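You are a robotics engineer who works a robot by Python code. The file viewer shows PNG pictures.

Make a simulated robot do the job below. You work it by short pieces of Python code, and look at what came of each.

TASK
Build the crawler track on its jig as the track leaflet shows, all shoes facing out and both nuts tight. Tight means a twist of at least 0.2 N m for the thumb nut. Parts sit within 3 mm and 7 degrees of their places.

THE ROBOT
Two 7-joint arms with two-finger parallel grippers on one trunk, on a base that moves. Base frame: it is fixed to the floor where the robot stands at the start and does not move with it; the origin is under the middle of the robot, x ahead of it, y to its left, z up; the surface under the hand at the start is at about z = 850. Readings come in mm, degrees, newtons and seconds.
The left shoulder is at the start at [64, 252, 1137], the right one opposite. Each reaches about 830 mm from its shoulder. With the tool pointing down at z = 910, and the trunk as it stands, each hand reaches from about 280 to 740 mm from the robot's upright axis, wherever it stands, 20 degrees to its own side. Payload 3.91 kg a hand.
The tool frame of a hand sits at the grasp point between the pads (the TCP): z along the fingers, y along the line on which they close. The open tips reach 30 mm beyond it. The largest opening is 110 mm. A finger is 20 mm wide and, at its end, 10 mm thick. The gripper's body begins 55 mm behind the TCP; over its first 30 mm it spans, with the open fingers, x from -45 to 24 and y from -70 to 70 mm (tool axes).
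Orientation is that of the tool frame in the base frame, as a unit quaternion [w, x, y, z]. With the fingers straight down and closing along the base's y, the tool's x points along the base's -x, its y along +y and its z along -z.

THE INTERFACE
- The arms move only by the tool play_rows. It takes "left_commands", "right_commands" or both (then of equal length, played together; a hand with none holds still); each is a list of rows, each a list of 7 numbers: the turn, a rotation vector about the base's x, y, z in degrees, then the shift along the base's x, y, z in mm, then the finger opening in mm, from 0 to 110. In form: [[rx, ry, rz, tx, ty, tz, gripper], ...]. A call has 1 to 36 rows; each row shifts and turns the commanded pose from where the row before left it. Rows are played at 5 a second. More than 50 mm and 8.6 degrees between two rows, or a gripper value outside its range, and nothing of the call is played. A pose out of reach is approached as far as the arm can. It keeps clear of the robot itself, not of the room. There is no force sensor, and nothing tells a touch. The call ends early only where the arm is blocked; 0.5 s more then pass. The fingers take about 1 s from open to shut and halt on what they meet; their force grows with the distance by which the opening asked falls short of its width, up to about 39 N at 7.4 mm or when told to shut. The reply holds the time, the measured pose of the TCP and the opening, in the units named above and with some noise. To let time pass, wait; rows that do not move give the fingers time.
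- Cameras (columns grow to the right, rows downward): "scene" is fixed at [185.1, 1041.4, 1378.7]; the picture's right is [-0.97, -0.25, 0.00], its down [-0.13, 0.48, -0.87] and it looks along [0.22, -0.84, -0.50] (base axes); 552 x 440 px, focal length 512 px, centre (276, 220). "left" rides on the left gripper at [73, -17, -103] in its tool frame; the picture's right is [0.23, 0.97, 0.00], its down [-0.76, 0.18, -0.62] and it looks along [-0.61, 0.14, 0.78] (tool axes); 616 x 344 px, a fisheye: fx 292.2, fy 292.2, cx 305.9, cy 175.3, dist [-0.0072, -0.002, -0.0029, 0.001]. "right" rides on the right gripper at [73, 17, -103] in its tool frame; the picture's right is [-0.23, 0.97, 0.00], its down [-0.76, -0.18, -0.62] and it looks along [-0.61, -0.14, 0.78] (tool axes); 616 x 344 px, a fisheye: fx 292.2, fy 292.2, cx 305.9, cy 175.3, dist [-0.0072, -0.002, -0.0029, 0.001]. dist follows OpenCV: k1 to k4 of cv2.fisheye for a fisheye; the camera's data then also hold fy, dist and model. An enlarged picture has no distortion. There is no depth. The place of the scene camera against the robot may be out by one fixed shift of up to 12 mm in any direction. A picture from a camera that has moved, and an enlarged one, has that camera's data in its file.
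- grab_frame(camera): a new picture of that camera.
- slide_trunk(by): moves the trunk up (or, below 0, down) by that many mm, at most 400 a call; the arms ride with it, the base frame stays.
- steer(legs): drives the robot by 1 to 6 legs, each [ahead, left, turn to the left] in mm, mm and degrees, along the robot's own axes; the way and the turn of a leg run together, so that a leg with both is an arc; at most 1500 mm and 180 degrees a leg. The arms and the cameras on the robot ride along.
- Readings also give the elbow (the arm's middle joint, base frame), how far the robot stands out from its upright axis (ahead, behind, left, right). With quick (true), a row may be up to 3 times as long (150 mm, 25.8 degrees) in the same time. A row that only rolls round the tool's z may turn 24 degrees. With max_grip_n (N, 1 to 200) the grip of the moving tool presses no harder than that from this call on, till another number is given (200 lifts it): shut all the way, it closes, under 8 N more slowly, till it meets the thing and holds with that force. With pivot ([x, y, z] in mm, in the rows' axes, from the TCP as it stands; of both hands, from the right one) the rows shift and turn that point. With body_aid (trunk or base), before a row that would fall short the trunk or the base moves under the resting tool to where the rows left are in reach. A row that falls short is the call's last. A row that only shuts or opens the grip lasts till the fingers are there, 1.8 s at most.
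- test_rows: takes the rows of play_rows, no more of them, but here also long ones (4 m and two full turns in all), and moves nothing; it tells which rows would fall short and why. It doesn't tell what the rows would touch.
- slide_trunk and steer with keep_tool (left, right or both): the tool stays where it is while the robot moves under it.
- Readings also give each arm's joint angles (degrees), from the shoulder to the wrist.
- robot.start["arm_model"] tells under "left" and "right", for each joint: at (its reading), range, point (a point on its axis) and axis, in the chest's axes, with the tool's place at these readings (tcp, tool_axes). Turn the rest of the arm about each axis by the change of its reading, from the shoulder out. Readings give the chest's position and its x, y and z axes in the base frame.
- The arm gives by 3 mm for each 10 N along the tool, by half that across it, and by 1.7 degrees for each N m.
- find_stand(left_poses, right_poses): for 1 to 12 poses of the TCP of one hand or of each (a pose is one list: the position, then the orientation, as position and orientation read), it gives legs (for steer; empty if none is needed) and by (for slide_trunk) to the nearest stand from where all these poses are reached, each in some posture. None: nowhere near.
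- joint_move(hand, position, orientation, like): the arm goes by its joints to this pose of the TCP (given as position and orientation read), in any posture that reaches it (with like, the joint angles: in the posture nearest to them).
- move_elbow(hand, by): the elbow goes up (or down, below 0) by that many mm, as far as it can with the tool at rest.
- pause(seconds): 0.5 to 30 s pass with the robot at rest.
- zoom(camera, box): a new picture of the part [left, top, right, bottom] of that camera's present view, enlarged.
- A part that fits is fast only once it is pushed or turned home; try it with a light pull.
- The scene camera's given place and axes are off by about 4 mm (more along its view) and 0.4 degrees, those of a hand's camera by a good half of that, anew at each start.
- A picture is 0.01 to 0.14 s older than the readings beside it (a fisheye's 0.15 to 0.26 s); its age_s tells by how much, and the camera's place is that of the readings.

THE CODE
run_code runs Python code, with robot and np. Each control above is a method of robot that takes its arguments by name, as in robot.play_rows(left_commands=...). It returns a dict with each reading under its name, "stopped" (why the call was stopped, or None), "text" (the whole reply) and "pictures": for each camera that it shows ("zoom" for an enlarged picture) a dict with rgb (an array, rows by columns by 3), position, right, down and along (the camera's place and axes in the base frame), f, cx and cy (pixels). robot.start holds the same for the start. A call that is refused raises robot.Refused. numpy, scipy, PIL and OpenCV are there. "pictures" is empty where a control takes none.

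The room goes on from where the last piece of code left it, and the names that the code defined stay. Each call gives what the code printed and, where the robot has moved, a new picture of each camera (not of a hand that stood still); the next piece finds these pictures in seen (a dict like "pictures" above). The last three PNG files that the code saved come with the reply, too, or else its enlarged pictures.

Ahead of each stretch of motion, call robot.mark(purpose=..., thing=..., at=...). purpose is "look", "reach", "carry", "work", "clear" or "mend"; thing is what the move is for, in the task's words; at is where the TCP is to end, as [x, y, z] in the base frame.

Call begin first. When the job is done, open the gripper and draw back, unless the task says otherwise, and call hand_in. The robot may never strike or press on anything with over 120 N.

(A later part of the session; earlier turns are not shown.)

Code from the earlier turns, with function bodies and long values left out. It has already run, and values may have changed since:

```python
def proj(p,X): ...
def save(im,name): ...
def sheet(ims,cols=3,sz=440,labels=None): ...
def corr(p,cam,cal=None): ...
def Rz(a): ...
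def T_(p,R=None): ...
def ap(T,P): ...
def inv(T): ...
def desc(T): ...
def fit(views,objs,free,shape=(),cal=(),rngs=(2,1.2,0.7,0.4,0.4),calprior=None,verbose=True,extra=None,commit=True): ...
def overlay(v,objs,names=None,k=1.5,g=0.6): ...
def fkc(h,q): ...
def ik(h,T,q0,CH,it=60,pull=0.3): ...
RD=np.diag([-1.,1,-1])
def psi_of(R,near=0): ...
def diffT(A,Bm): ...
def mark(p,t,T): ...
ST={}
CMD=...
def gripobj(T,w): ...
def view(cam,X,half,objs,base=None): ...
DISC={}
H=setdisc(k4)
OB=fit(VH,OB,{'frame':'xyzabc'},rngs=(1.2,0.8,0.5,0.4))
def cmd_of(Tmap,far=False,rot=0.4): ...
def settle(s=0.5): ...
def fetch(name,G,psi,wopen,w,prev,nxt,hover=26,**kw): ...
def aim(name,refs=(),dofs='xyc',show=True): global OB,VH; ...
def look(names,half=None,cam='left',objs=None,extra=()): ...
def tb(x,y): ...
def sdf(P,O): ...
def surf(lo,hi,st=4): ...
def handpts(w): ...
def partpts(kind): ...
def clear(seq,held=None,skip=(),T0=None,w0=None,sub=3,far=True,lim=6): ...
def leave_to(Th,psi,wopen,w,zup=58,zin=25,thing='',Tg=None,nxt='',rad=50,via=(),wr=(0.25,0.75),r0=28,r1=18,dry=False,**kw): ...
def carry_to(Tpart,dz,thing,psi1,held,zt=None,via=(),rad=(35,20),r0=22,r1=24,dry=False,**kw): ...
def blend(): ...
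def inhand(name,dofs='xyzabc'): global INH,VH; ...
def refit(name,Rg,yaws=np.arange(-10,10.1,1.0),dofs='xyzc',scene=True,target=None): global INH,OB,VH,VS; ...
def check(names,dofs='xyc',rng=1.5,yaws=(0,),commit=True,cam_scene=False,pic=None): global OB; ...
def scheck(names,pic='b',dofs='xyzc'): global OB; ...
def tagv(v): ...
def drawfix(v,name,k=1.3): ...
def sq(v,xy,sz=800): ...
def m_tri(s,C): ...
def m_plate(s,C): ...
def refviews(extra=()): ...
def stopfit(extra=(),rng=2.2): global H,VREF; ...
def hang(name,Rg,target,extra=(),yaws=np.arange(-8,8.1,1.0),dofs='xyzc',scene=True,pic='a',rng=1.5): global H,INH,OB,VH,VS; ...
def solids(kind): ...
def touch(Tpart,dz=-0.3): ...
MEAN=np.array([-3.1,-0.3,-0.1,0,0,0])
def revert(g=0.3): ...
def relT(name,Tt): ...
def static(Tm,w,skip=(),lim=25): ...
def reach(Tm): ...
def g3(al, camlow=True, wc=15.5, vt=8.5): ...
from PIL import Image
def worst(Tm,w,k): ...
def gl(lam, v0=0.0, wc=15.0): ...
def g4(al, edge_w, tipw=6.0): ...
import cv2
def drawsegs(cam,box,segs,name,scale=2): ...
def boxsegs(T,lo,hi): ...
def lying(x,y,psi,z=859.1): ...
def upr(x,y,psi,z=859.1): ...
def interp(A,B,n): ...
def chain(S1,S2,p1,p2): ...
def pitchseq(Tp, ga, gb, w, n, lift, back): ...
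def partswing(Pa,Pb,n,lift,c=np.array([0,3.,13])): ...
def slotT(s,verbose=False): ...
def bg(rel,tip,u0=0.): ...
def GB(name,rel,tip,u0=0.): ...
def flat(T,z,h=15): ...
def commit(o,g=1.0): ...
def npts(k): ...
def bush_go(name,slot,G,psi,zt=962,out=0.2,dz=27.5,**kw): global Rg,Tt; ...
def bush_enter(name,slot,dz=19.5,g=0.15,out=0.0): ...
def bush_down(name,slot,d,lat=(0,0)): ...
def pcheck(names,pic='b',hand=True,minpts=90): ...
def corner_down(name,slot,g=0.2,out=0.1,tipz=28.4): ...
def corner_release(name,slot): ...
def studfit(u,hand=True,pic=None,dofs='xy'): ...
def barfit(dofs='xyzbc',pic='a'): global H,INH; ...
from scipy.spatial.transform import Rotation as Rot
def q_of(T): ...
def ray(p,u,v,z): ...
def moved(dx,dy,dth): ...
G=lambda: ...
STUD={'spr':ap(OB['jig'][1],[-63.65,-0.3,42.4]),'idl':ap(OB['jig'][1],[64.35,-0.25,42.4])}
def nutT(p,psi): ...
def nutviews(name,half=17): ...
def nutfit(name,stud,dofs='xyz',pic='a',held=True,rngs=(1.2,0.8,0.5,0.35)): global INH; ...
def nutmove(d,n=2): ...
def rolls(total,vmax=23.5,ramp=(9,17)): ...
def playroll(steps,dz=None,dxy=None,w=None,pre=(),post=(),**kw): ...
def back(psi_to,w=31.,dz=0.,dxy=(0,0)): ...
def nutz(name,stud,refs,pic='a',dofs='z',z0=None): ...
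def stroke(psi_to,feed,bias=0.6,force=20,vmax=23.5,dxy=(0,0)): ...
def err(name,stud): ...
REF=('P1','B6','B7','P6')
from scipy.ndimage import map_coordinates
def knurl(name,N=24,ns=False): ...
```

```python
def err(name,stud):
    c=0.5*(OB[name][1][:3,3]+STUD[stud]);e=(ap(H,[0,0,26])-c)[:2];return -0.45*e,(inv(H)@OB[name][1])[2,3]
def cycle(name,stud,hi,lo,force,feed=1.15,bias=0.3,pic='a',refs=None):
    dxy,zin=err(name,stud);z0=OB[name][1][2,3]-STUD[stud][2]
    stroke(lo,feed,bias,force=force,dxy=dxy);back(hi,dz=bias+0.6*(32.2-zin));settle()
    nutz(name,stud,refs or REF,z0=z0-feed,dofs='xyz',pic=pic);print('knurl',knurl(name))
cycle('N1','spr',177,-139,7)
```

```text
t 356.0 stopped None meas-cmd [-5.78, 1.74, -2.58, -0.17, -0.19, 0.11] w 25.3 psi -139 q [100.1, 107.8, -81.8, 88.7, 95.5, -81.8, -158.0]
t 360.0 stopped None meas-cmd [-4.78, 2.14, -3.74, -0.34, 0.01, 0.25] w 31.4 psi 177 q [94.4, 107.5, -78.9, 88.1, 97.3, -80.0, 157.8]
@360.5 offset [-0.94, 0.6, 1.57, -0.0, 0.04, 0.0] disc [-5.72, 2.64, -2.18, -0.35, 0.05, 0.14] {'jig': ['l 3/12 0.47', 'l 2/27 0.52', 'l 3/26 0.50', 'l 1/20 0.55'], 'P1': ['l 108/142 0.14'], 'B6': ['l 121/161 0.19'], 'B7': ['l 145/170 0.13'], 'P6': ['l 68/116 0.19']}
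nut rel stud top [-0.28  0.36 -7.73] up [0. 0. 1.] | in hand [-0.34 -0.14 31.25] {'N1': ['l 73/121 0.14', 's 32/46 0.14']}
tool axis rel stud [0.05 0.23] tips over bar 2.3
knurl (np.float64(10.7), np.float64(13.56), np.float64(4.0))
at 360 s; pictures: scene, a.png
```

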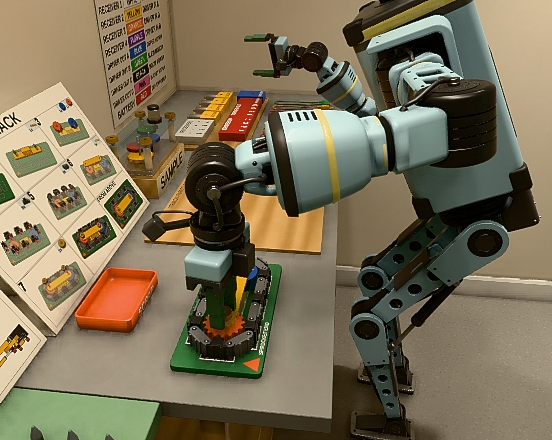

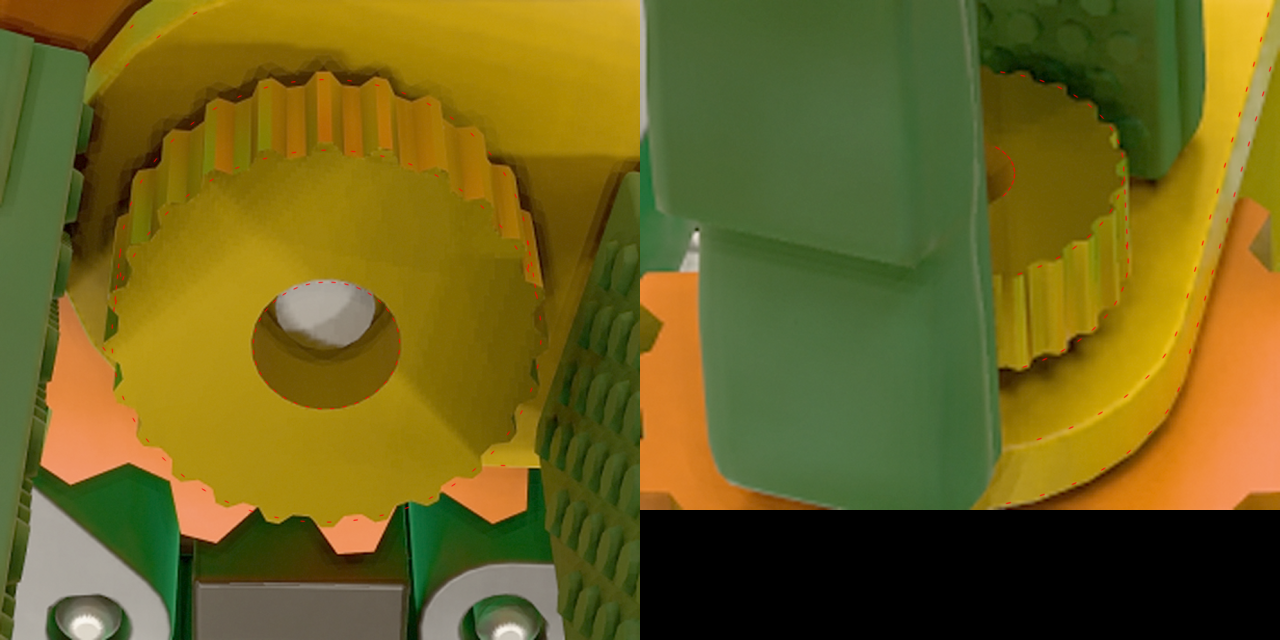

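```python
def studdepth(name,stud):
    """depth of the stud tip under the top of the nut, from the hand picture alone"""
    v=look([name],half=9)[0];c=corr(v['pic'],'left');Tm=ST['left']@inv(H);g=cv2.GaussianBlur(v['pic']['rgb'].astype(np.float32),(0,0),1.5);b=g[...,2]/(g.sum(2)+1)
    cam=ap(H,[73,-17,-103])-OB[name][1][:3,3];a0=np.arctan2(cam[1],cam[0]);a=a0+np.radians(np.linspace(110,250,41));best=[]
    for d in np.arange(1,9,0.05):
        f=lambda r:(lambda uv:map_coordinates(b,[uv[:,1],uv[:,0]],order=1))(proj(c,ap(Tm,OB[name][1][:3,3]+np.stack([r*np.cos(a),r*np.sin(a),a*0+12-d],1))))
        best.append(((f(2.7)-f(3.1)).mean(),d))
    return round(max(best)[1],2)
print('depth',studdepth('N1','spr'))
dxy,zin=err('N1','spr')
st=rolls(-316);dz=st/316*0.9
playroll(st,dz,w=0.,pre=[[0,0,0,0,0,0.9,31.],[0,0,0,0,0,0,0.]],max_grip_n=7);settle()
print(ST['r']['left_joint angles'],diffT(ST['left'],CMD['left']).round(2))
vv=nutz('N1','spr',('P5','B5','B7'),z0=-8.7,dofs='xyz');print('depth',studdepth('N1','spr'))
```

```text
depth 4.4
t 365.2 stopped None meas-cmd [-3.38, 2.04, -4.04, -0.11, -0.04, 0.22] w 25.3 psi -139 q [100.3, 107.1, -82.6, 88.1, 95.3, -81.8, -158.0]
[100.3, 107.1, -82.6, 88.2, 95.3, -81.8, -158.0] [-3.38  2.04 -4.04 -0.11 -0.04  0.22]
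@365.7 offset [-1.75, 0.66, 1.9, 0.02, 0.09, -0.05] disc [-5.13, 2.7, -2.15, -0.09, 0.05, 0.17] {'jig': ['l 2/17 0.49', 'l 4/12 0.33', 'l 0/10 0.50'], 'tri': ['l 14/21 0.25', 'l 42/42 0.12'], 'P5': ['l 108/141 0.09'], 'B5': ['l 77/120 0.17'], 'B7': ['l 154/162 0.14']}
nut rel stud top [ 0.14  0.2  -7.19] up [0. 0. 1.] | in hand [-0.5  -0.18 30.73] {'N1': ['l 65/95 0.11', 's 23/31 0.10']}
tool axis rel stud [0.64 0.4 ] tips over bar 2.3
depth 4.05
at 366 s; pictures: scene, left, a.png
```

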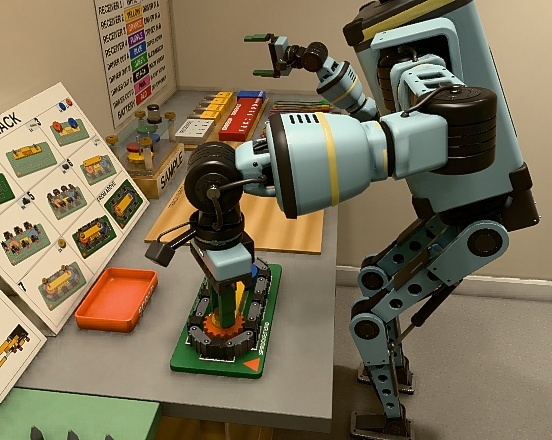

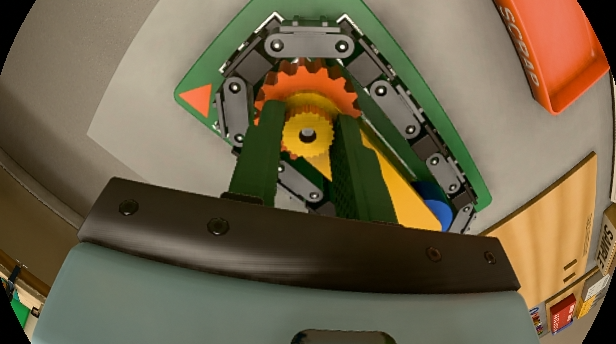

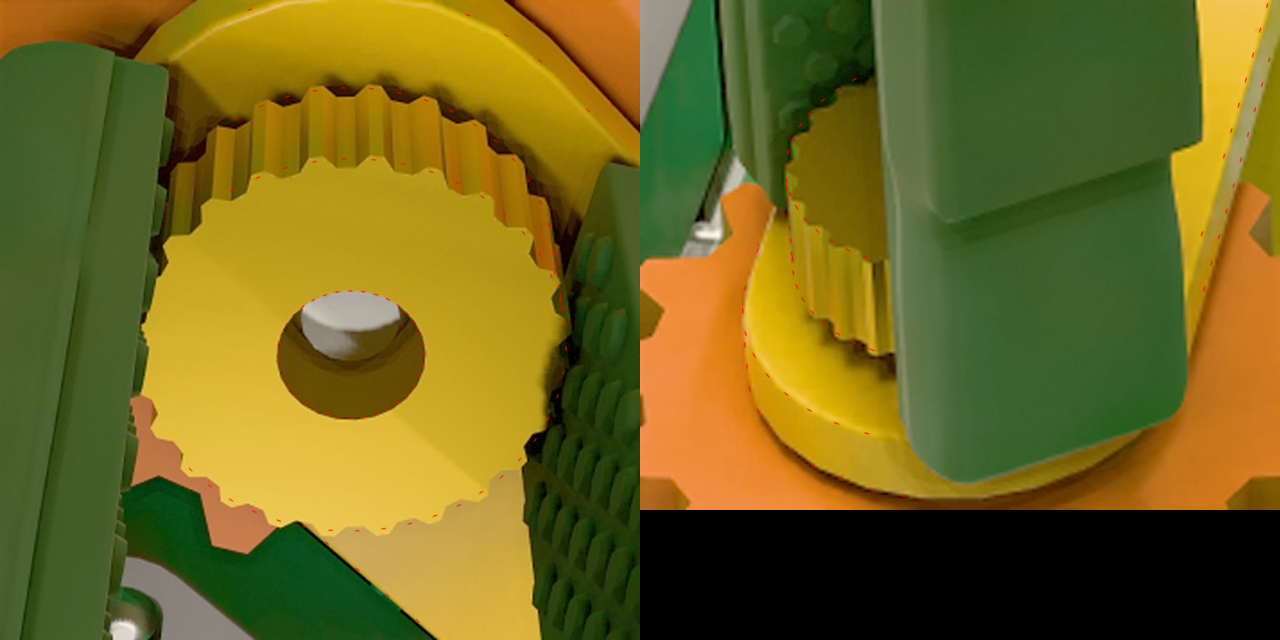

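```python
back(-50,dz=1.0,dxy=(-0.25,-0.1));settle()
vv=nutz('N1','spr',('P5','B5','B7','P8'),z0=-7.6,dofs='xyz');print('depth',studdepth('N1','spr'))
def sknurl(name,N=24,keep=None):
    """knurl angle from the fixed scene camera"""
    X=OB[name][1][:3,3];v=view('scene',X+[0,0,5],17,[name]);c=corr(v['pic'],'scene');g=v['pic']['rgb'].astype(float).sum(2)
    cam=np.array(v['pic']['position'])-X;a0=np.degrees(np.arctan2(cam[1],cam[0]));a=np.linspace(-30,30,241);s=0
    for z_ in (5,6.5,8,9.5):
        P=X+np.stack([12.6*np.cos(np.radians(a0+a)),12.6*np.sin(np.radians(a0+a)),a*0+z_],1);uv=proj(c,P);s=s+map_coordinates(g,[uv[:,1],uv[:,0]],order=1)
    s=s/np.polyval(np.polyfit(a,s,2),a)-1;F=(s*np.hanning(len(a))*np.exp(-1j*np.radians(a+a0)*N)).sum()
    if keep is not None: keep.append(Image.fromarray(v['pic']['rgb']))
    return round((-np.degrees(np.angle(F))/N)%(360/N),2),round(abs(F),1)
KI=[];print(sknurl('N1',keep=KI),sknurl('N1'))
```

```text
t 367.5 stopped None meas-cmd [-4.63, 1.44, -3.74, 0.16, -0.2, 0.2] w 31.2 psi -50 q [98.0, 107.9, -80.4, 88.7, 96.0, -81.2, -69.0]
@368.0 offset [-1.98, 1.36, 1.71, 0.02, 0.01, 0.04] disc [-6.71, 2.8, -1.94, 0.23, -0.09, -0.01] {'jig': ['l 2/16 0.66', 'l 6/12 0.23', 'l 0/9 0.71'], 'tri': ['l 23/23 0.09', 'l 42/42 0.05'], 'P5': ['l 137/159 0.09'], 'B5': ['l 134/162 0.12'], 'B7': ['l 102/116 0.07'], 'P8': ['l 93/138 0.20']}
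nut rel stud top [-0.12 -0.21 -7.68] up [0. 0. 1.] | in hand [-1.25  0.26 32.44] {'N1': ['l 83/121 0.11', 's 63/103 0.11']}
tool axis rel stud [-1.13  0.55] tips over bar 3.6
depth 4.15
(np.float64(1.7), np.float64(5.5)) (np.float64(1.72), np.float64(5.6))
at 368 s; pictures: scene, left, a.png
```

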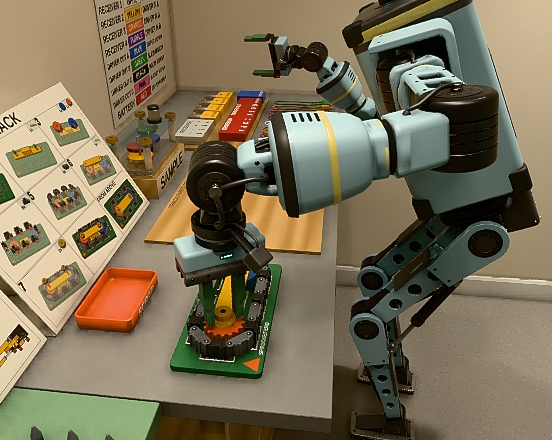

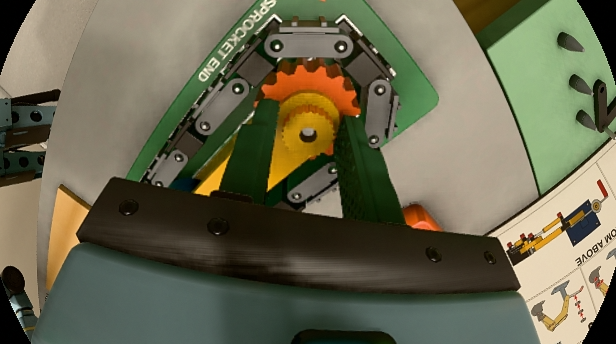

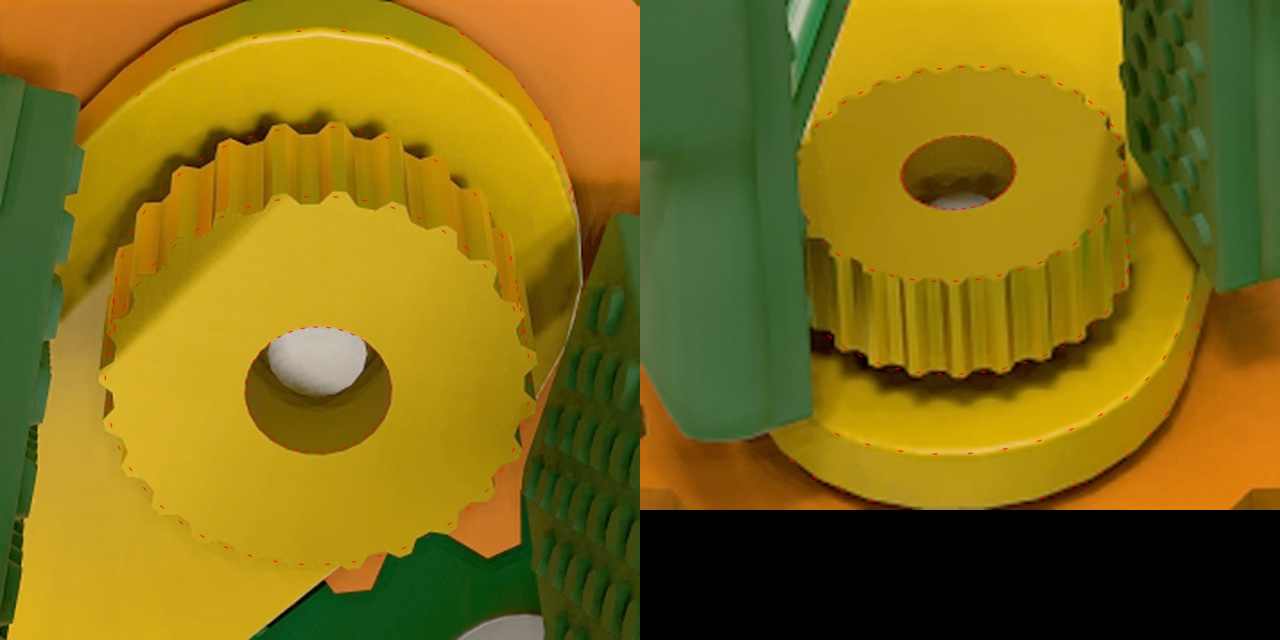

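```python
def yawread(refs):
    """tool yaw against the command: from the readings and from the hand camera"""
    global VREF
    key=stopfit(refs);a=diffT(ST['left'],CMD['left'])[5]
    return round(a,2)
def barpose():
    vs=[view('scene',ap(OB['bar'][1],[u,0,3]),28,['bar']) for u in (58,0,-58)]
    for v in vs: v['occ']={'g':gripobj(H,ST['w'])}
    o=fit(vs,OB,{'bar':'yzc'},rngs=(1.5,1.0,0.6,0.35),verbose=False);return desc(inv(OB['jig'][1])@o['bar'][1]),fit.info
R3=('P5','B5','B7','P8')
print('before',ST['q'],barpose())
playroll([],w=0.,pre=[[0,0,0,0.6,-0.45,0,31.],[0,0,0,0,0,0,0.]],max_grip_n=20);settle();print('gripped',ST['q'],sknurl('N1',keep=KI))
for k in range(2):
    playroll([-3.,-3.],w=0.);settle();print('twist',ST['q'],diffT(ST['left'],CMD['left']).round(2),sknurl('N1',keep=KI))
stopfit(R3);print(barpose())
W=Image.new('RGB',(4*400,320))
for i,im in enumerate(KI[-4:]): W.paste(im.resize((400,319)),(i*400,0))
W.save('c.png')
```

```text
before [ 98.  107.9 -80.4  88.7  96.  -81.3 -69.1] ('p=[ 0.83 -0.35 27.78] yaw=179.93 up=[0.0, 0.0, 1.0] tilt=0.00', {'bar': ['s 39/39 0.06', 's 31/31 0.04', 's 18/18 0.05']})
t 368.7 stopped None meas-cmd [-4.43, 2.29, -3.24, 0.21, -0.1, 0.1] w 25.0 psi -50 q [97.9, 107.8, -80.4, 88.9, 96.0, -81.2, -69.0]
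gripped [ 97.9 107.8 -80.4  88.8  95.9 -81.3 -68.9] (np.float64(3.11), np.float64(4.8))
t 369.9 stopped None meas-cmd [-4.43, 2.69, -3.34, 0.1, -0.05, 0.56] w 25.1 psi -56 q [97.7, 107.7, -80.3, 88.7, 96.0, -81.3, -74.5]
twist [ 97.7 107.7 -80.2  88.7  96.  -81.3 -74.6] [-4.43  2.69 -3.34  0.2  -0.11  0.31] (np.float64(1.39), np.float64(5.3))
t 371.6 stopped None meas-cmd [-4.13, 3.49, -4.64, 0.24, -0.28, 0.31] w 25.1 psi -62 q [102.8, 107.2, -84.6, 88.5, 94.2, -82.0, -80.6]
twist [102.8 107.3 -84.6  88.6  94.2 -82.  -80.5] [-4.93  2.29 -3.94  0.08 -0.31  0.51] (np.float64(12.54), np.float64(4.2))
@372.1 offset [-1.8, 1.11, 2.05, 0.07, 0.0, -0.1] disc [-6.73, 3.41, -1.9, 0.15, -0.31, 0.4] {'jig': ['l 8/16 0.26', 'l 9/10 0.12', 'l 9/13 0.16', 'l 2/5 0.26'], 'tri': ['l 23/25 0.20', 'l 8/11 0.24', 'l 40/42 0.17'], 'P5': ['l 120/141 0.12'], 'B5': ['l 125/168 0.12'], 'B7': ['l 132/151 0.11'], 'P8': ['l 82/116 0.17']}
('p=[ 1.02 -0.38 27.71] yaw=179.86 up=[0.0, 0.0, 1.0] tilt=0.00', {'bar': ['s 39/39 0.07', 's 44/44 0.06', 's 26/26 0.05']})
at 372 s; pictures: scene, left, c.png
```

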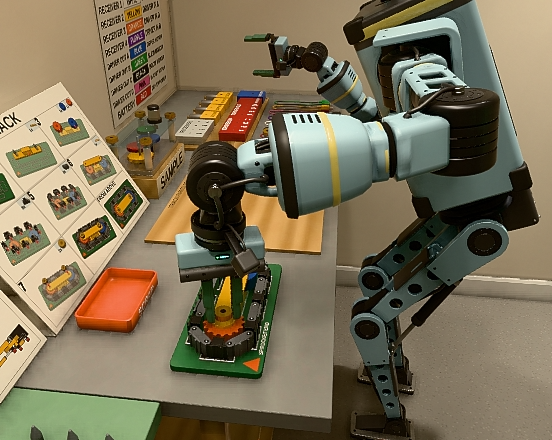

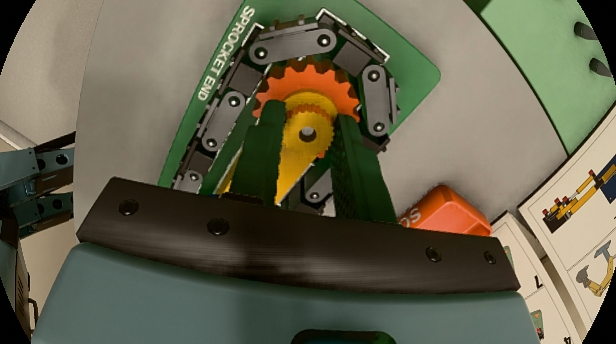

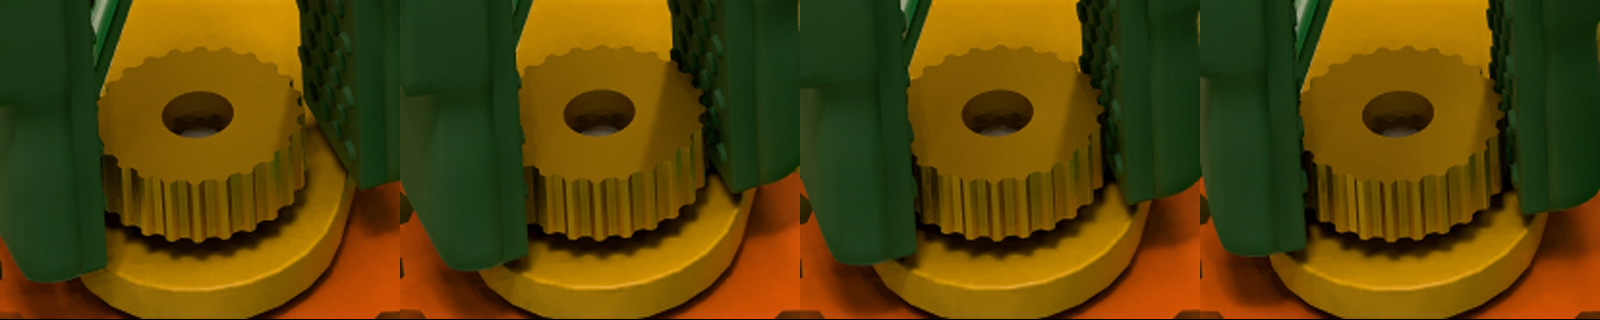

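```python
def knurl2(name,stud,refs):
    nutz(name,stud,refs,pic=None,dofs='xyz');return sknurl(name,keep=KI)
print(knurl2('N1','spr',R3))
for k in range(2):
    playroll([-3.,-3.],w=0.,max_grip_n=36);settle();print('twist',ST['q'],diffT(ST['left'],CMD['left']).round(2));print('KNURL',knurl2('N1','spr',R3))
print(barpose())
W=Image.new('RGB',(4*400,320))
for i,im in enumerate(KI[-4:]): W.paste(im.resize((400,319)),(i*400,0))
W.save('c.png')
```

```text
@372.1 offset [-1.8, 1.11, 2.01, 0.08, 0.0, -0.1] disc [-6.73, 3.4, -1.93, 0.16, -0.31, 0.4] {'jig': ['l 7/16 0.32', 'l 9/10 0.16', 'l 9/13 0.21', 'l 1/5 0.28'], 'tri': ['l 23/25 0.18', 'l 9/11 0.24', 'l 40/42 0.16'], 'P5': ['l 116/141 0.12'], 'B5': ['l 129/168 0.11'], 'B7': ['l 139/151 0.11'], 'P8': ['l 79/116 0.18']}
nut rel stud top [-0.13 -0.14 -7.55] up [0. 0. 1.] | in hand [-0.86 -0.15 32.31] {'N1': ['l 76/98 0.11', 's 79/91 0.11']}
tool axis rel stud [-0.44  0.67] tips over bar 3.6
(np.float64(12.58), np.float64(4.4))
t 372.9 stopped None meas-cmd [-4.93, 2.19, -3.84, 0.16, -0.38, 0.43] w 24.5 psi -68 q [102.5, 107.4, -84.5, 88.7, 94.3, -81.8, -86.4]
twist [102.5 107.4 -84.5  88.7  94.3 -81.8 -86.5] [-4.93  2.19 -3.84  0.13 -0.22  0.27]
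@373.4 offset [-1.73, 1.07, 1.85, 0.05, 0.0, -0.01] disc [-6.66, 3.26, -2.0, 0.17, -0.22, 0.26] {'jig': ['l 14/25 0.21', 'l 11/14 0.17', 'l 16/20 0.16', 'l 2/4 0.36'], 'tri': ['l 27/27 0.08', 'l 42/42 0.04', 'l 32/32 0.04'], 'P5': ['l 133/143 0.07'], 'B5': ['l 122/169 0.11'], 'B7': ['l 124/160 0.11'], 'P8': ['l 73/117 0.21']}
nut rel stud top [-0.13 -0.49 -7.67] up [0. 0. 1.] | in hand [-1.06 -0.15 32.36] {'N1': ['l 84/96 0.09', 's 83/94 0.09']}
tool axis rel stud [-0.41  0.53] tips over bar 3.5
KNURL (np.float64(6.34), np.float64(4.1))
t 374.1 stopped None meas-cmd [-4.93, 2.19, -3.94, 0.21, -0.3, 0.51] w 24.5 psi -74 q [102.3, 107.5, -84.3, 88.7, 94.4, -81.6, -92.4]
twist [102.3 107.5 -84.3  88.7  94.4 -81.6 -92.5] [-5.03  2.19 -3.84  0.3  -0.37  0.42]
@374.6 offset [-1.68, 0.98, 1.8, 0.05, 0.0, -0.03] disc [-6.71, 3.17, -2.04, 0.34, -0.36, 0.39] {'jig': ['l 18/25 0.14', 'l 10/14 0.22', 'l 15/20 0.21'], 'tri': ['l 31/31 0.04', 'l 42/42 0.03', 'l 35/35 0.03'], 'P5': ['l 136/151 0.08'], 'B5': ['l 127/166 0.10'], 'B7': ['l 151/162 0.14'], 'P8': ['l 79/135 0.21']}
nut rel stud top [-0.33 -0.38 -7.55] up [0. 0. 1.] | in hand [-0.9  -0.24 32.2 ] {'N1': ['l 68/95 0.16', 's 62/91 0.17']}
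tool axis rel stud [-0.4   0.52] tips over bar 3.5
KNURL (np.float64(0.91), np.float64(6.0))
('p=[ 1.52 -0.44 27.47] yaw=179.86 up=[0.0, 0.0, 1.0] tilt=0.00', {'bar': ['s 37/38 0.07', 's 42/42 0.08', 's 20/21 0.09']})
at 375 s; pictures: scene, left, c.png
```

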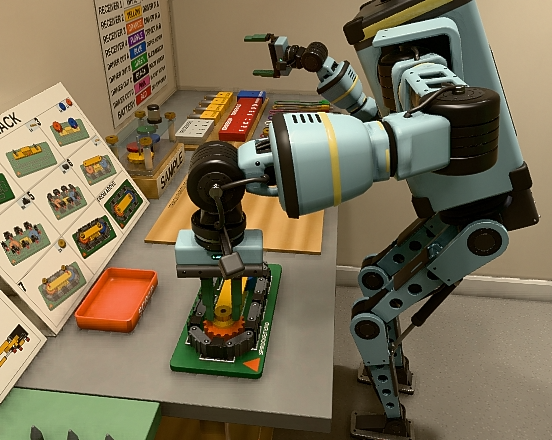

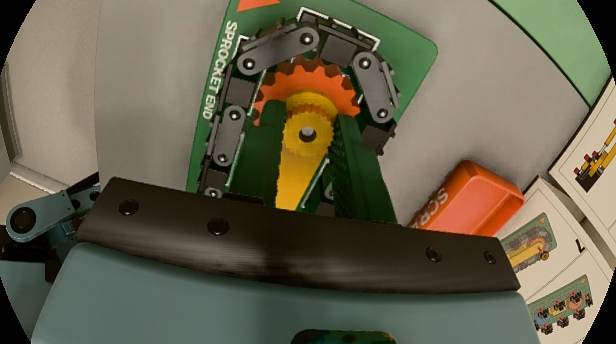

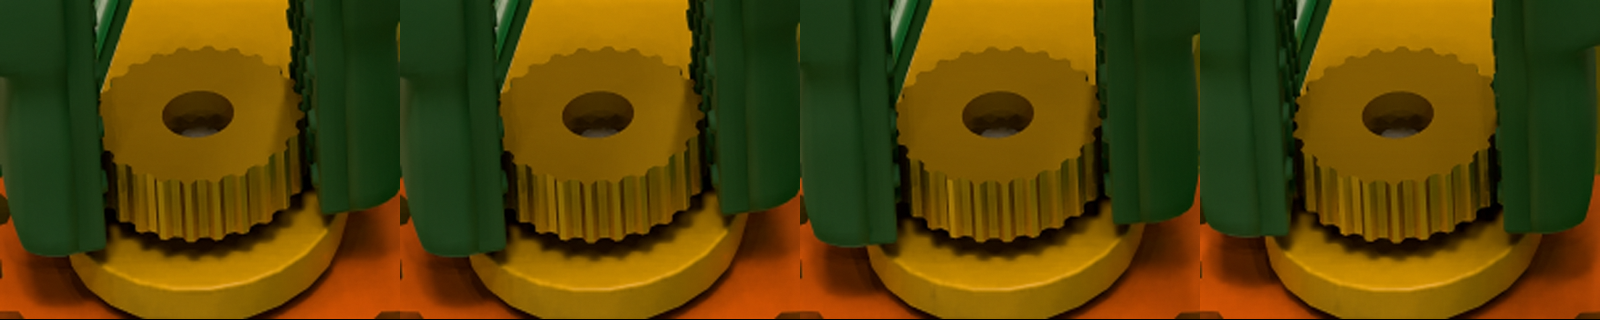

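```python
def twist(name,stud,refs,ang,force=36,dz=-0.04):
    n=2 if ang<15 else 3
    playroll([-ang/n]*n,np.ones(n)*dz,w=0.,max_grip_n=force);settle()
    a=diffT(ST['left'],CMD['left']).round(2);k=knurl2(name,stud,refs);print('=> psi %.1f'%CMD['psi_left'],'give',a[5],DISC['d'][5].round(2),'q7',ST['q'][6],'scene knurl',k,'hand knurl',knurl(name))
print(knurl('N1'))
for k in range(2): twist('N1','spr',R3,11)
print(barpose())
W=Image.new('RGB',(4*400,320))
for i,im in enumerate(KI[-4:]): W.paste(im.resize((400,319)),(i*400,0))
W.save('c.png')
```

```text
(np.float64(14.94), np.float64(13.55), np.float64(2.8))
t 375.3 stopped None meas-cmd [-5.13, 2.29, -3.66, 0.25, -0.23, 0.68] w 24.5 psi -85 q [101.8, 107.5, -84.0, 88.6, 94.6, -81.5, -103.3]
@375.8 offset [-1.86, 1.13, 2.05, 0.04, 0.02, -0.03] disc [-6.89, 3.42, -1.72, 0.13, -0.38, 0.49] {'jig': ['l 8/15 0.23', 'l 6/11 0.24', 'l 12/21 0.23'], 'tri': ['l 40/40 0.03', 'l 42/42 0.02', 'l 42/42 0.03'], 'P5': ['l 134/157 0.10'], 'B5': ['l 127/164 0.15'], 'B7': ['l 135/156 0.13'], 'P8': ['l 98/126 0.16']}
nut rel stud top [-0.65 -0.31 -7.37] up [0. 0. 1.] | in hand [-0.99 -0.22 32.27] {'N1': ['l 70/96 0.15', 's 65/90 0.15']}
tool axis rel stud [-0.57  0.68] tips over bar 3.7
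=> psi -85.0 give 0.51 0.49 q7 -103.4 scene knurl (np.float64(7.46), np.float64(5.2)) hand knurl (np.float64(8.69), np.float64(3.2), np.float64(7.3))
t 376.5 stopped None meas-cmd [-5.23, 1.89, -3.58, -0.1, -0.4, 0.81] w 24.7 psi -96 q [101.4, 107.5, -83.8, 88.7, 94.9, -81.4, -114.2]
@377.0 offset [-1.84, 1.01, 1.82, 0.04, -0.02, -0.1] disc [-6.57, 3.01, -1.87, -0.04, -0.09, 0.63] {'jig': ['l 8/12 0.15', 'l 9/14 0.17', 'l 14/21 0.19'], 'tri': ['l 42/42 0.07', 'l 35/35 0.06', 'l 42/42 0.04'], 'P5': ['l 125/141 0.10'], 'B5': ['l 136/177 0.13'], 'B7': ['l 149/183 0.11'], 'P8': ['l 67/109 0.19']}
nut rel stud top [-0.58 -0.34 -7.44] up [0. 0. 1.] | in hand [-0.53 -0.16 32.11] {'N1': ['l 61/94 0.14', 's 64/85 0.08']}
tool axis rel stud [-0.38  0.18] tips over bar 3.5
=> psi -96.0 give 0.73 0.63 q7 -114.4 scene knurl (np.float64(7.0), np.float64(5.6)) hand knurl (np.float64(9.67), np.float64(0.04), np.float64(7.0))
('p=[ 1.57 -0.45 27.49] yaw=-179.91 up=[0.0, 0.0, 1.0] tilt=0.00', {'bar': ['s 31/31 0.05', 's 14/17 0.04', 's 5/6 0.02']})
at 377 s; pictures: scene, left, c.png
```

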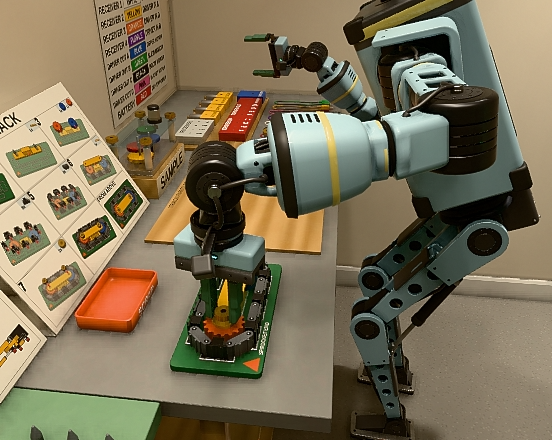

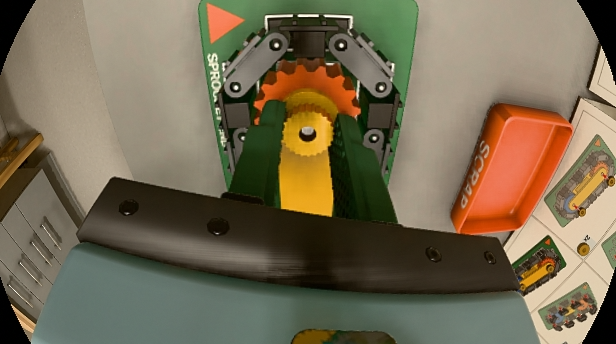

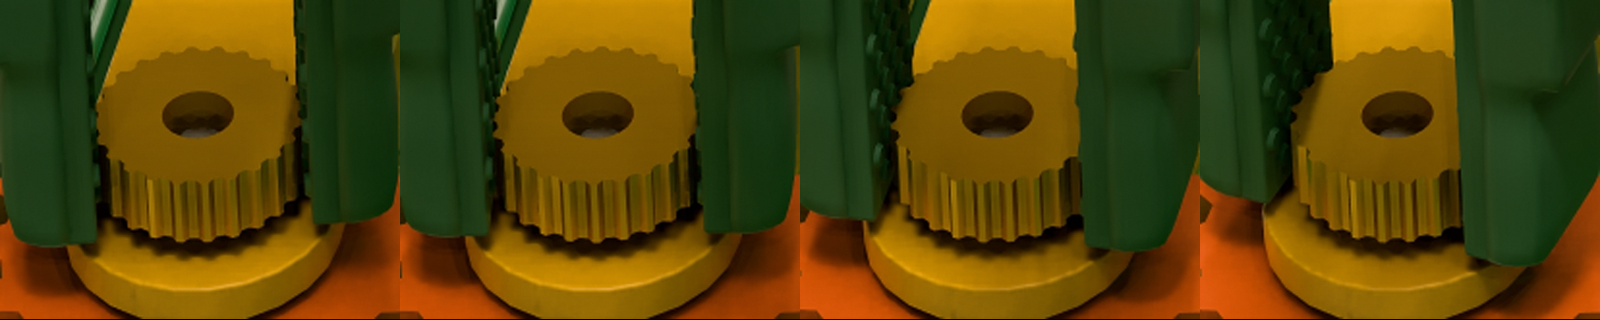

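```python
def camyaw(refs):
    vv=look(list(refs))+[v for v in VREF if False];key='y%.1f'%ST['r']['t']
    stopfit(refs);o={k:OB[k] for k in OB}
    # free turn of all the reference parts about the tool axis, as seen by the hand camera
    res=[]
    for a in np.arange(-0.5,0.51,0.05):
        pass
    return psi_of(H[:3,:3],CMD['psi_left'])[0]
def fkyaw(): 
    F=ST['CH']@fkc('left',ST['q'])[0];return psi_of(F[:3,:3],CMD['psi_left'])[0]-CMD['psi_left']
pa=robot.zoom(camera='left',box=[150,0,470,200])['pictures']['zoom'];ya=(fkyaw(),diffT(ST['left'],CMD['left'])[5],ST['q'].copy());La=ST['left'].copy()
mark('clear','thumb nut',CMD['left']);playroll([],pre=[[0,0,0,0,0,0,31.]]);settle()
pb=robot.zoom(camera='left',box=[150,0,470,200])['pictures']['zoom'];yb=(fkyaw(),diffT(ST['left'],CMD['left'])[5],ST['q'].copy())
print(ya,yb)
# turn of the hand between the two pictures, from features on the jig
ga,gb=[cv2.cvtColor(p['rgb'],cv2.COLOR_RGB2GRAY) for p in (pa,pb)]
pts=cv2.goodFeaturesToTrack(ga,300,0.01,7);q,stt,er=cv2.calcOpticalFlowPyrLK(ga,gb,pts,None,winSize=(15,15))
def onplane(p,uv,z):
    d=np.array(p['along'])[None]+np.outer((uv[:,0]-p['cx'])/p['f'],p['right'])+np.outer((uv[:,1]-p['cy'])/p['f'],p['down']);o=np.array(p['position']);return o+d*((z-o[2])/d[:,2])[:,None]
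A=onplane(pa,pts[:,0],885)[:,:2];Bq=onplane(pa,q[:,0],885)[:,:2];ok=(stt[:,0]==1)&(np.linalg.norm(A-La[:2,3],axis=1)<90)&(np.linalg.norm(A-La[:2,3],axis=1)>26)
M,inl=cv2.estimateAffinePartial2D(A[ok].astype(np.float32),Bq[ok].astype(np.float32),ransacReprojThreshold=0.15);print('world turned in the picture by',np.degrees(np.arctan2(M[1,0],M[0,0])).round(3),inl.sum(),ok.sum())
print(knurl2('N1','spr',R3),barpose())
```

```text
t 377.7 stopped None meas-cmd [-6.53, 3.79, -3.68, -0.09, -0.08, 0.16] w 31.1 psi -96 q [101.3, 107.3, -83.7, 88.3, 94.9, -81.8, -115.1]
(np.float64(0.6995870286261834), np.float64(0.7323394352800601), array([ 101.3,  107.2,  -83.7,   88.3,   94.9,  -81.9, -114.4])) (np.float64(0.09612629652758642), np.float64(0.08510028306582999), array([ 101.3,  107.3,  -83.7,   88.3,   94.9,  -81.8, -115.1]))
world turned in the picture by 0.481 121 210
@378.2 offset [-1.36, -0.01, 1.9, 0.02, 0.02, -0.05] disc [-7.7, 3.79, -1.68, -0.07, -0.05, 0.04] {'jig': ['l 8/10 0.17', 'l 10/14 0.18', 'l 11/19 0.21'], 'tri': ['l 42/42 0.04', 'l 37/37 0.03', 'l 42/42 0.02'], 'P5': ['l 120/141 0.11'], 'B5': ['l 124/176 0.15'], 'B7': ['l 141/181 0.12'], 'P8': ['l 67/85 0.18']}
nut rel stud top [-0.11 -0.39 -7.7 ] up [0. 0. 1.] | in hand [-1.17  1.54 32.56] {'N1': ['l 77/121 0.15', 's 64/98 0.13']}
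tool axis rel stud [-1.53  0.95] tips over bar 3.7
(np.float64(7.02), np.float64(5.6)) ('p=[ 0.91 -0.36 27.95] yaw=179.98 up=[0.0, 0.0, 1.0] tilt=0.00', {'bar': ['s 34/35 0.07', 's 17/17 0.01', 's 5/5 0.01']})
at 378 s; pictures: scene, left, 2594_zoom.png, 2596_zoom.png, 2598_zoom.png
```

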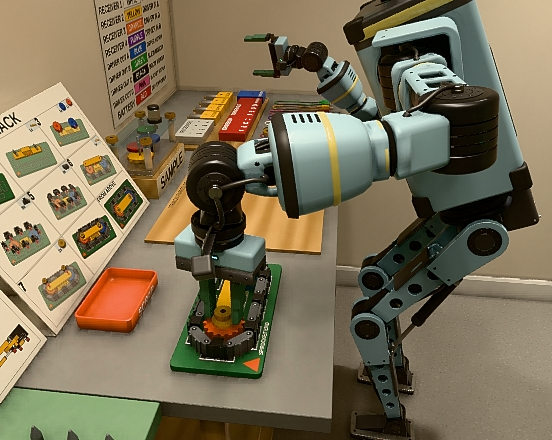

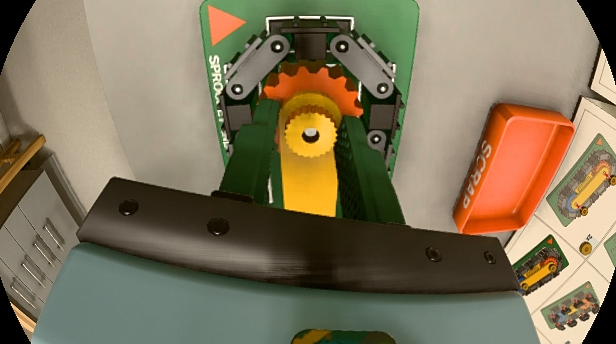

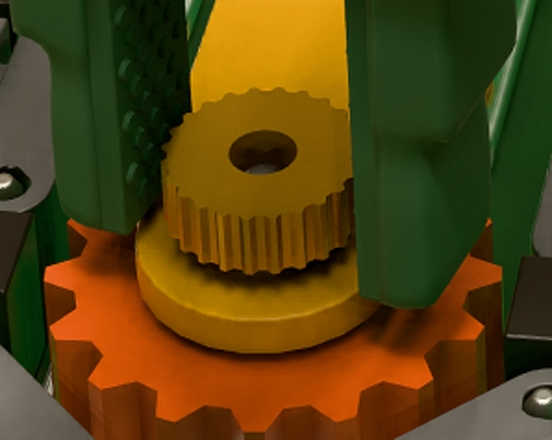

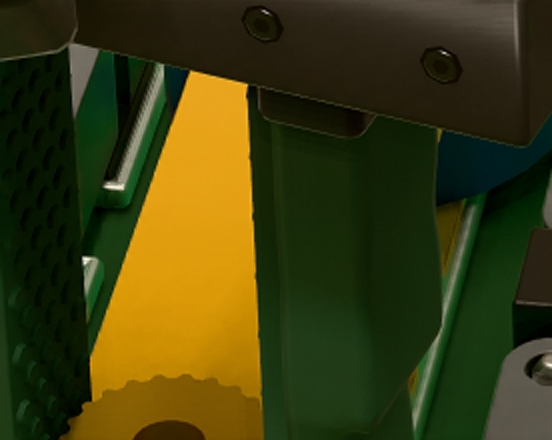

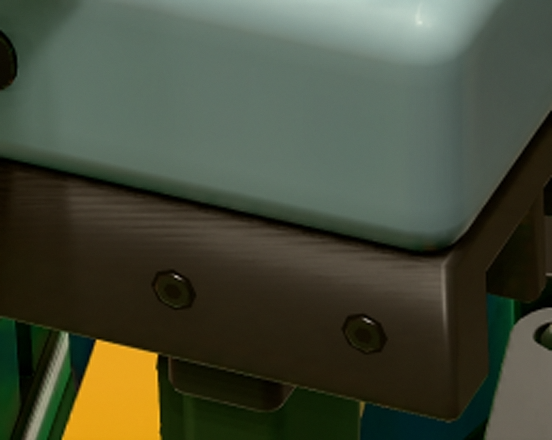

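```python
mark('work','thumb nut',CMD['left'])
playroll([],w=0.,pre=[[0,0,0,1.15,-1.05,0,31.],[0,0,0,0,0,0,0.]],max_grip_n=200)
playroll([-4.,-5,-5,-2],w=0.);settle()
pa=robot.zoom(camera='left',box=[150,0,470,200])['pictures']['zoom'];ya=(fkyaw(),diffT(ST['left'],CMD['left'])[5],ST['q'].copy());La=ST['left'].copy()
def springback():
    mark('clear','thumb nut',CMD['left']);playroll([],pre=[[0,0,0,0,0,0,31.]]);settle()
    pb=robot.zoom(camera='left',box=[150,0,470,200])['pictures']['zoom'];yb=(fkyaw(),diffT(ST['left'],CMD['left'])[5],ST['q'].copy())
    print('give loaded',np.round(ya[:2],2),ya[2],'free',np.round(yb[:2],2),yb[2])
    ga,gb=[cv2.cvtColor(p['rgb'],cv2.COLOR_RGB2GRAY) for p in (pa,pb)]
    pts=cv2.goodFeaturesToTrack(ga,300,0.01,7);q,stt,er=cv2.calcOpticalFlowPyrLK(ga,gb,pts,None,winSize=(15,15))
    A=onplane(pa,pts[:,0],885)[:,:2];Bq=onplane(pa,q[:,0],885)[:,:2];rr=np.linalg.norm(A-La[:2,3],axis=1);ok=(stt[:,0]==1)&(rr<90)&(rr>26)&(pts[:,0,1]<0.62*ga.shape[0])
    M,inl=cv2.estimateAffinePartial2D(A[ok].astype(np.float32),Bq[ok].astype(np.float32),ransacReprojThreshold=0.12);print('world turned in the picture by',np.degrees(np.arctan2(M[1,0],M[0,0])).round(3),inl.sum(),ok.sum(),'shift',(M[:,:2]@La[:2,3]+M[:,2]-La[:2,3]).round(2))
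springback()
vv=nutz('N1','spr',R3,dofs='xyz');print(sknurl('N1',keep=KI))
```

```text
t 378.8 stopped None meas-cmd [-5.38, 2.34, -2.78, -0.09, -0.08, 0.09] w 24.9 psi -96 q [101.2, 107.2, -83.6, 88.5, 94.8, -81.8, -114.8]
t 380.0 stopped None meas-cmd [-5.48, 2.04, -2.78, -0.16, -0.38, 0.65] w 24.8 psi -112 q [102.1, 107.5, -83.5, 88.8, 94.8, -82.2, -130.2]
t 381.2 stopped None meas-cmd [-5.48, 2.04, -2.78, -0.13, -0.22, -0.02] w 30.6 psi -112 q [102.1, 107.5, -83.5, 88.8, 94.8, -82.2, -130.9]
give loaded [0.47 0.56] [ 102.1  107.5  -83.5   88.8   94.8  -82.2 -130.4] free [-0.03 -0.02] [ 102.1  107.5  -83.5   88.8   94.8  -82.2 -130.9]
world turned in the picture by 0.558 131 164 shift [0.05 0.03]
@381.7 offset [-1.74, 0.97, 0.97, 0.03, 0.03, -0.06] disc [-7.12, 3.02, -1.81, -0.09, -0.2, -0.08] {'jig': ['l 10/17 0.22', 'l 9/14 0.18', 'l 16/22 0.19', 'l 4/4 0.23'], 'tri': ['l 42/42 0.06', 'l 19/19 0.06', 'l 42/42 0.05'], 'P5': ['l 117/149 0.11'], 'B5': ['l 112/157 0.15'], 'B7': ['l 134/163 0.14'], 'P8': ['l 52/62 0.17']}
nut rel stud top [ 0.59 -0.38 -7.85] up [0. 0. 1.] | in hand [ 0.59  0.09 32.57] {'N1': ['l 62/108 0.14', 's 66/82 0.13']}
tool axis rel stud [ 0.26 -0.88] tips over bar 3.5
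(np.float64(5.97), np.float64(7.7))
at 382 s; pictures: scene, left, a.png
```

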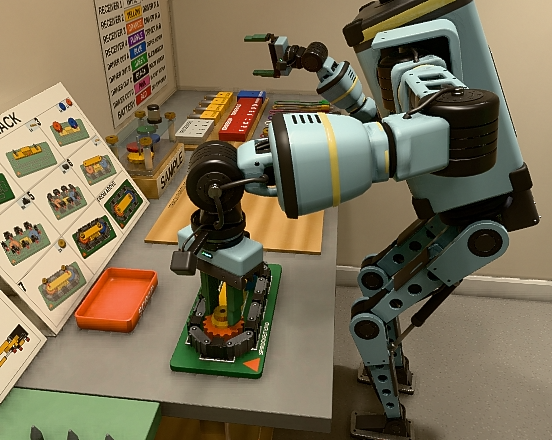

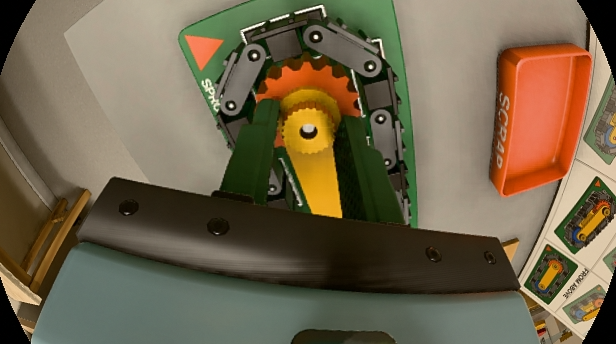

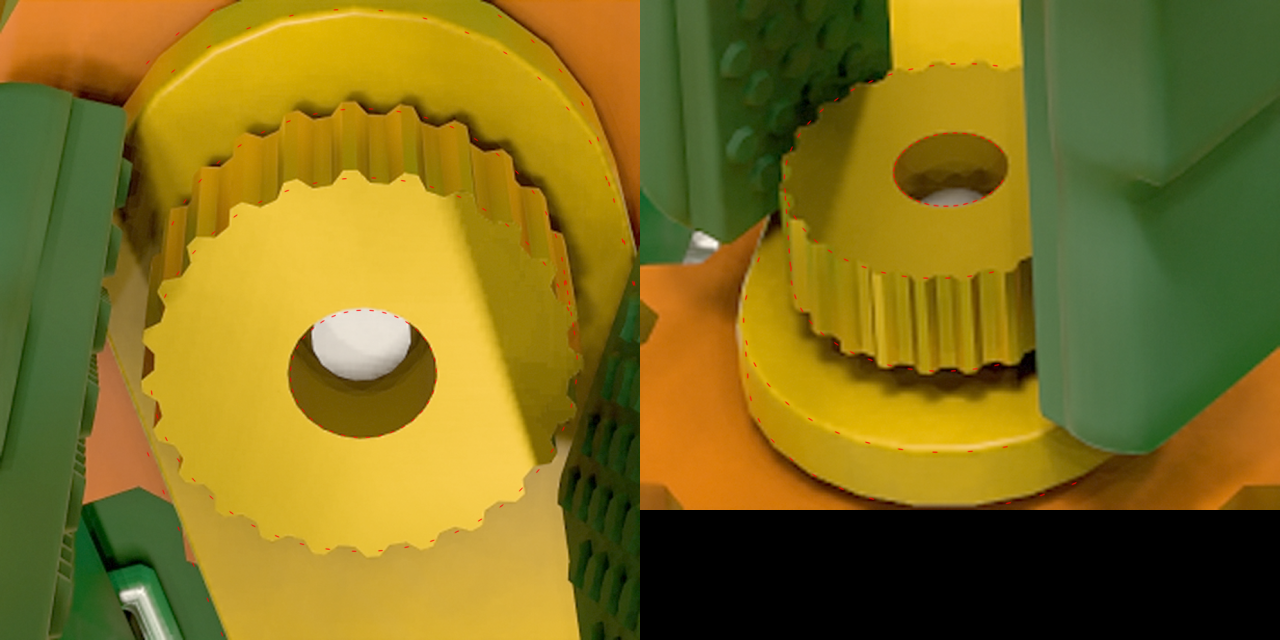

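```python
OB['N1']=('nut',T_(STUD['spr']+[0.2,-0.3,-7.75],np.eye(3)))
v=view('scene',ap(OB['N2'][1],[0,0,6]),22,['N2']);o=fit([v],OB,{'N2':'xyab'},rngs=(1.2,0.8,0.5),verbose=False);print(desc(o['N2'][1]),fit.info)
save(sheet([overlay(v,OB,['N2'])],1,600),'a')
def GN(psi,tip=4.5):
    T=OB['N2'][1];up=T[:3,2];ax=np.cross([0,0,1],up);Rt=Rot.from_rotvec(ax/np.linalg.norm(ax)*np.arccos(up[2])).as_matrix()
    return T_(T[:3,3]+up*(30+tip),Rt@Rz(psi)@RD)
for psi in (-90,-75,-60,-45,-30):
    q,e,m=ik('left',cmd_of(GN(psi),far=True),np.array([110,0,-85,80,80,-85,30.]),ST['CH'],60)
    print(psi,static(GN(psi),35,skip=('N2',)),q.round(0),round(e,1))
print(ST['r']['right_position'],ST['r']['right_elbow'])
```

```text
p=[ 561.37 -336.21  853.65] yaw=0.19 up=[-0.129, 0.246, 0.961] tilt=16.09 {'N2': ['s 70/123 0.08']}
-90 {'table': 0.5, 'tester': 5.0} [108.  -2. -92.  88.  73. -75.   2.] 0.0
-75 {'table': 2.1, 'tester': 5.4} [108.  -2. -91.  88.  73. -75.  17.] 0.0
-60 {'table': 3.9, 'tester': 4.5} [108.  -2. -91.  88.  73. -75.  32.] 0.0
-45 {'table': 2.1, 'tester': 5.7} [108.  -2. -91.  88.  73. -75.  47.] 0.0
-30 {'table': 0.6, 'tester': 8.8} [108.  -2. -91.  88.  73. -75.  62.] 0.0
[652.9, -558.2, 1026.6] [237.9, -572.1, 835.2]
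at 382 s; pictures: a.png
```

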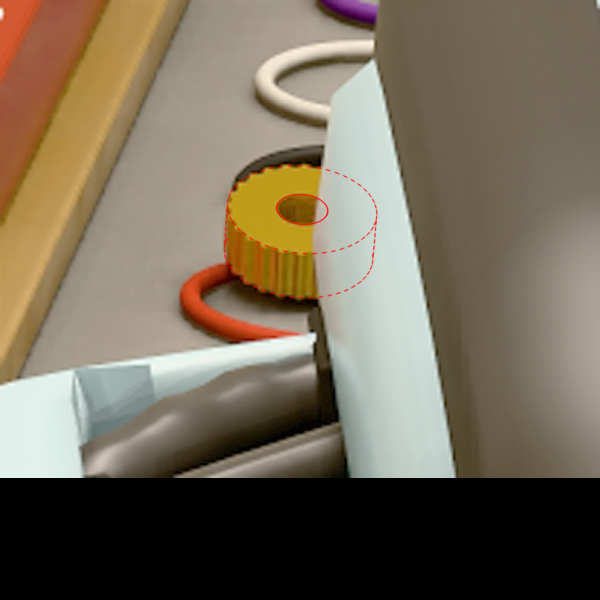

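```python
DISC['avg'][:3]=[-6.0,2.4,-1.8];MEAN[:3]=[-5.8,2.3,-1.6]
G=lambda: GN(-60)
fetch('N2',G,-60,31,35,'thumb nut','thumb nut',hover=24,zup=44,zin=45,rad=30);settle()
aim('N2',dofs='xyab');print(desc(inv(G())@H))
vh=VREF[0];vs=view('scene',ap(OB['N2'][1],[0,0,6]),22,['N2']);save(sheet([overlay(vh,OB,['N2']),overlay(vs,OB,['N2'])],2,640),'a')
print(barpose())
```

```text
clearance (mm,row of 24): {'hand-N1': (1.5, 1)}
t=381.9 n=1 meas-cmd [-5.38, 2.04, -2.78, -0.13, -0.22, -0.02] w 30.6 psi -112 q [102, 108, -84, 89, 95, -82, -131]
t=387.2 n=24 meas-cmd [-4.66, 3.89, -1.82, -0.06, 0.01, 0.29] w 34.4 psi -60 q [105, -1, -85, 92, 70, -82, 32]
@387.7 offset [-0.86, -1.01, -0.01, -0.0, -0.0, 0.0] {'N2': ['l 89/120 0.10']}
disc [-5.72, 2.49, -2.03, -0.07, 0.0, 0.29]
N2 p=[ 561.22 -336.26  853.65] yaw=0.17 up=[-0.107, 0.247, 0.963] tilt=15.62 | l 97/121 0.08
moved by [-0.36 -0.14  0.   -0.64  1.81 -0.02]
p=[  0.29  -1.19 -23.74] yaw=-0.03 up=[-0.007, 0.033, 0.999] tilt=1.91
('p=[ 0.27 -0.28 28.44] yaw=179.75 up=[0.0, 0.0, 1.0] tilt=0.00', {'bar': ['s 85/86 0.05', 's 86/86 0.06', 's 86/86 0.05']})
at 388 s; pictures: scene, left, a.png
```

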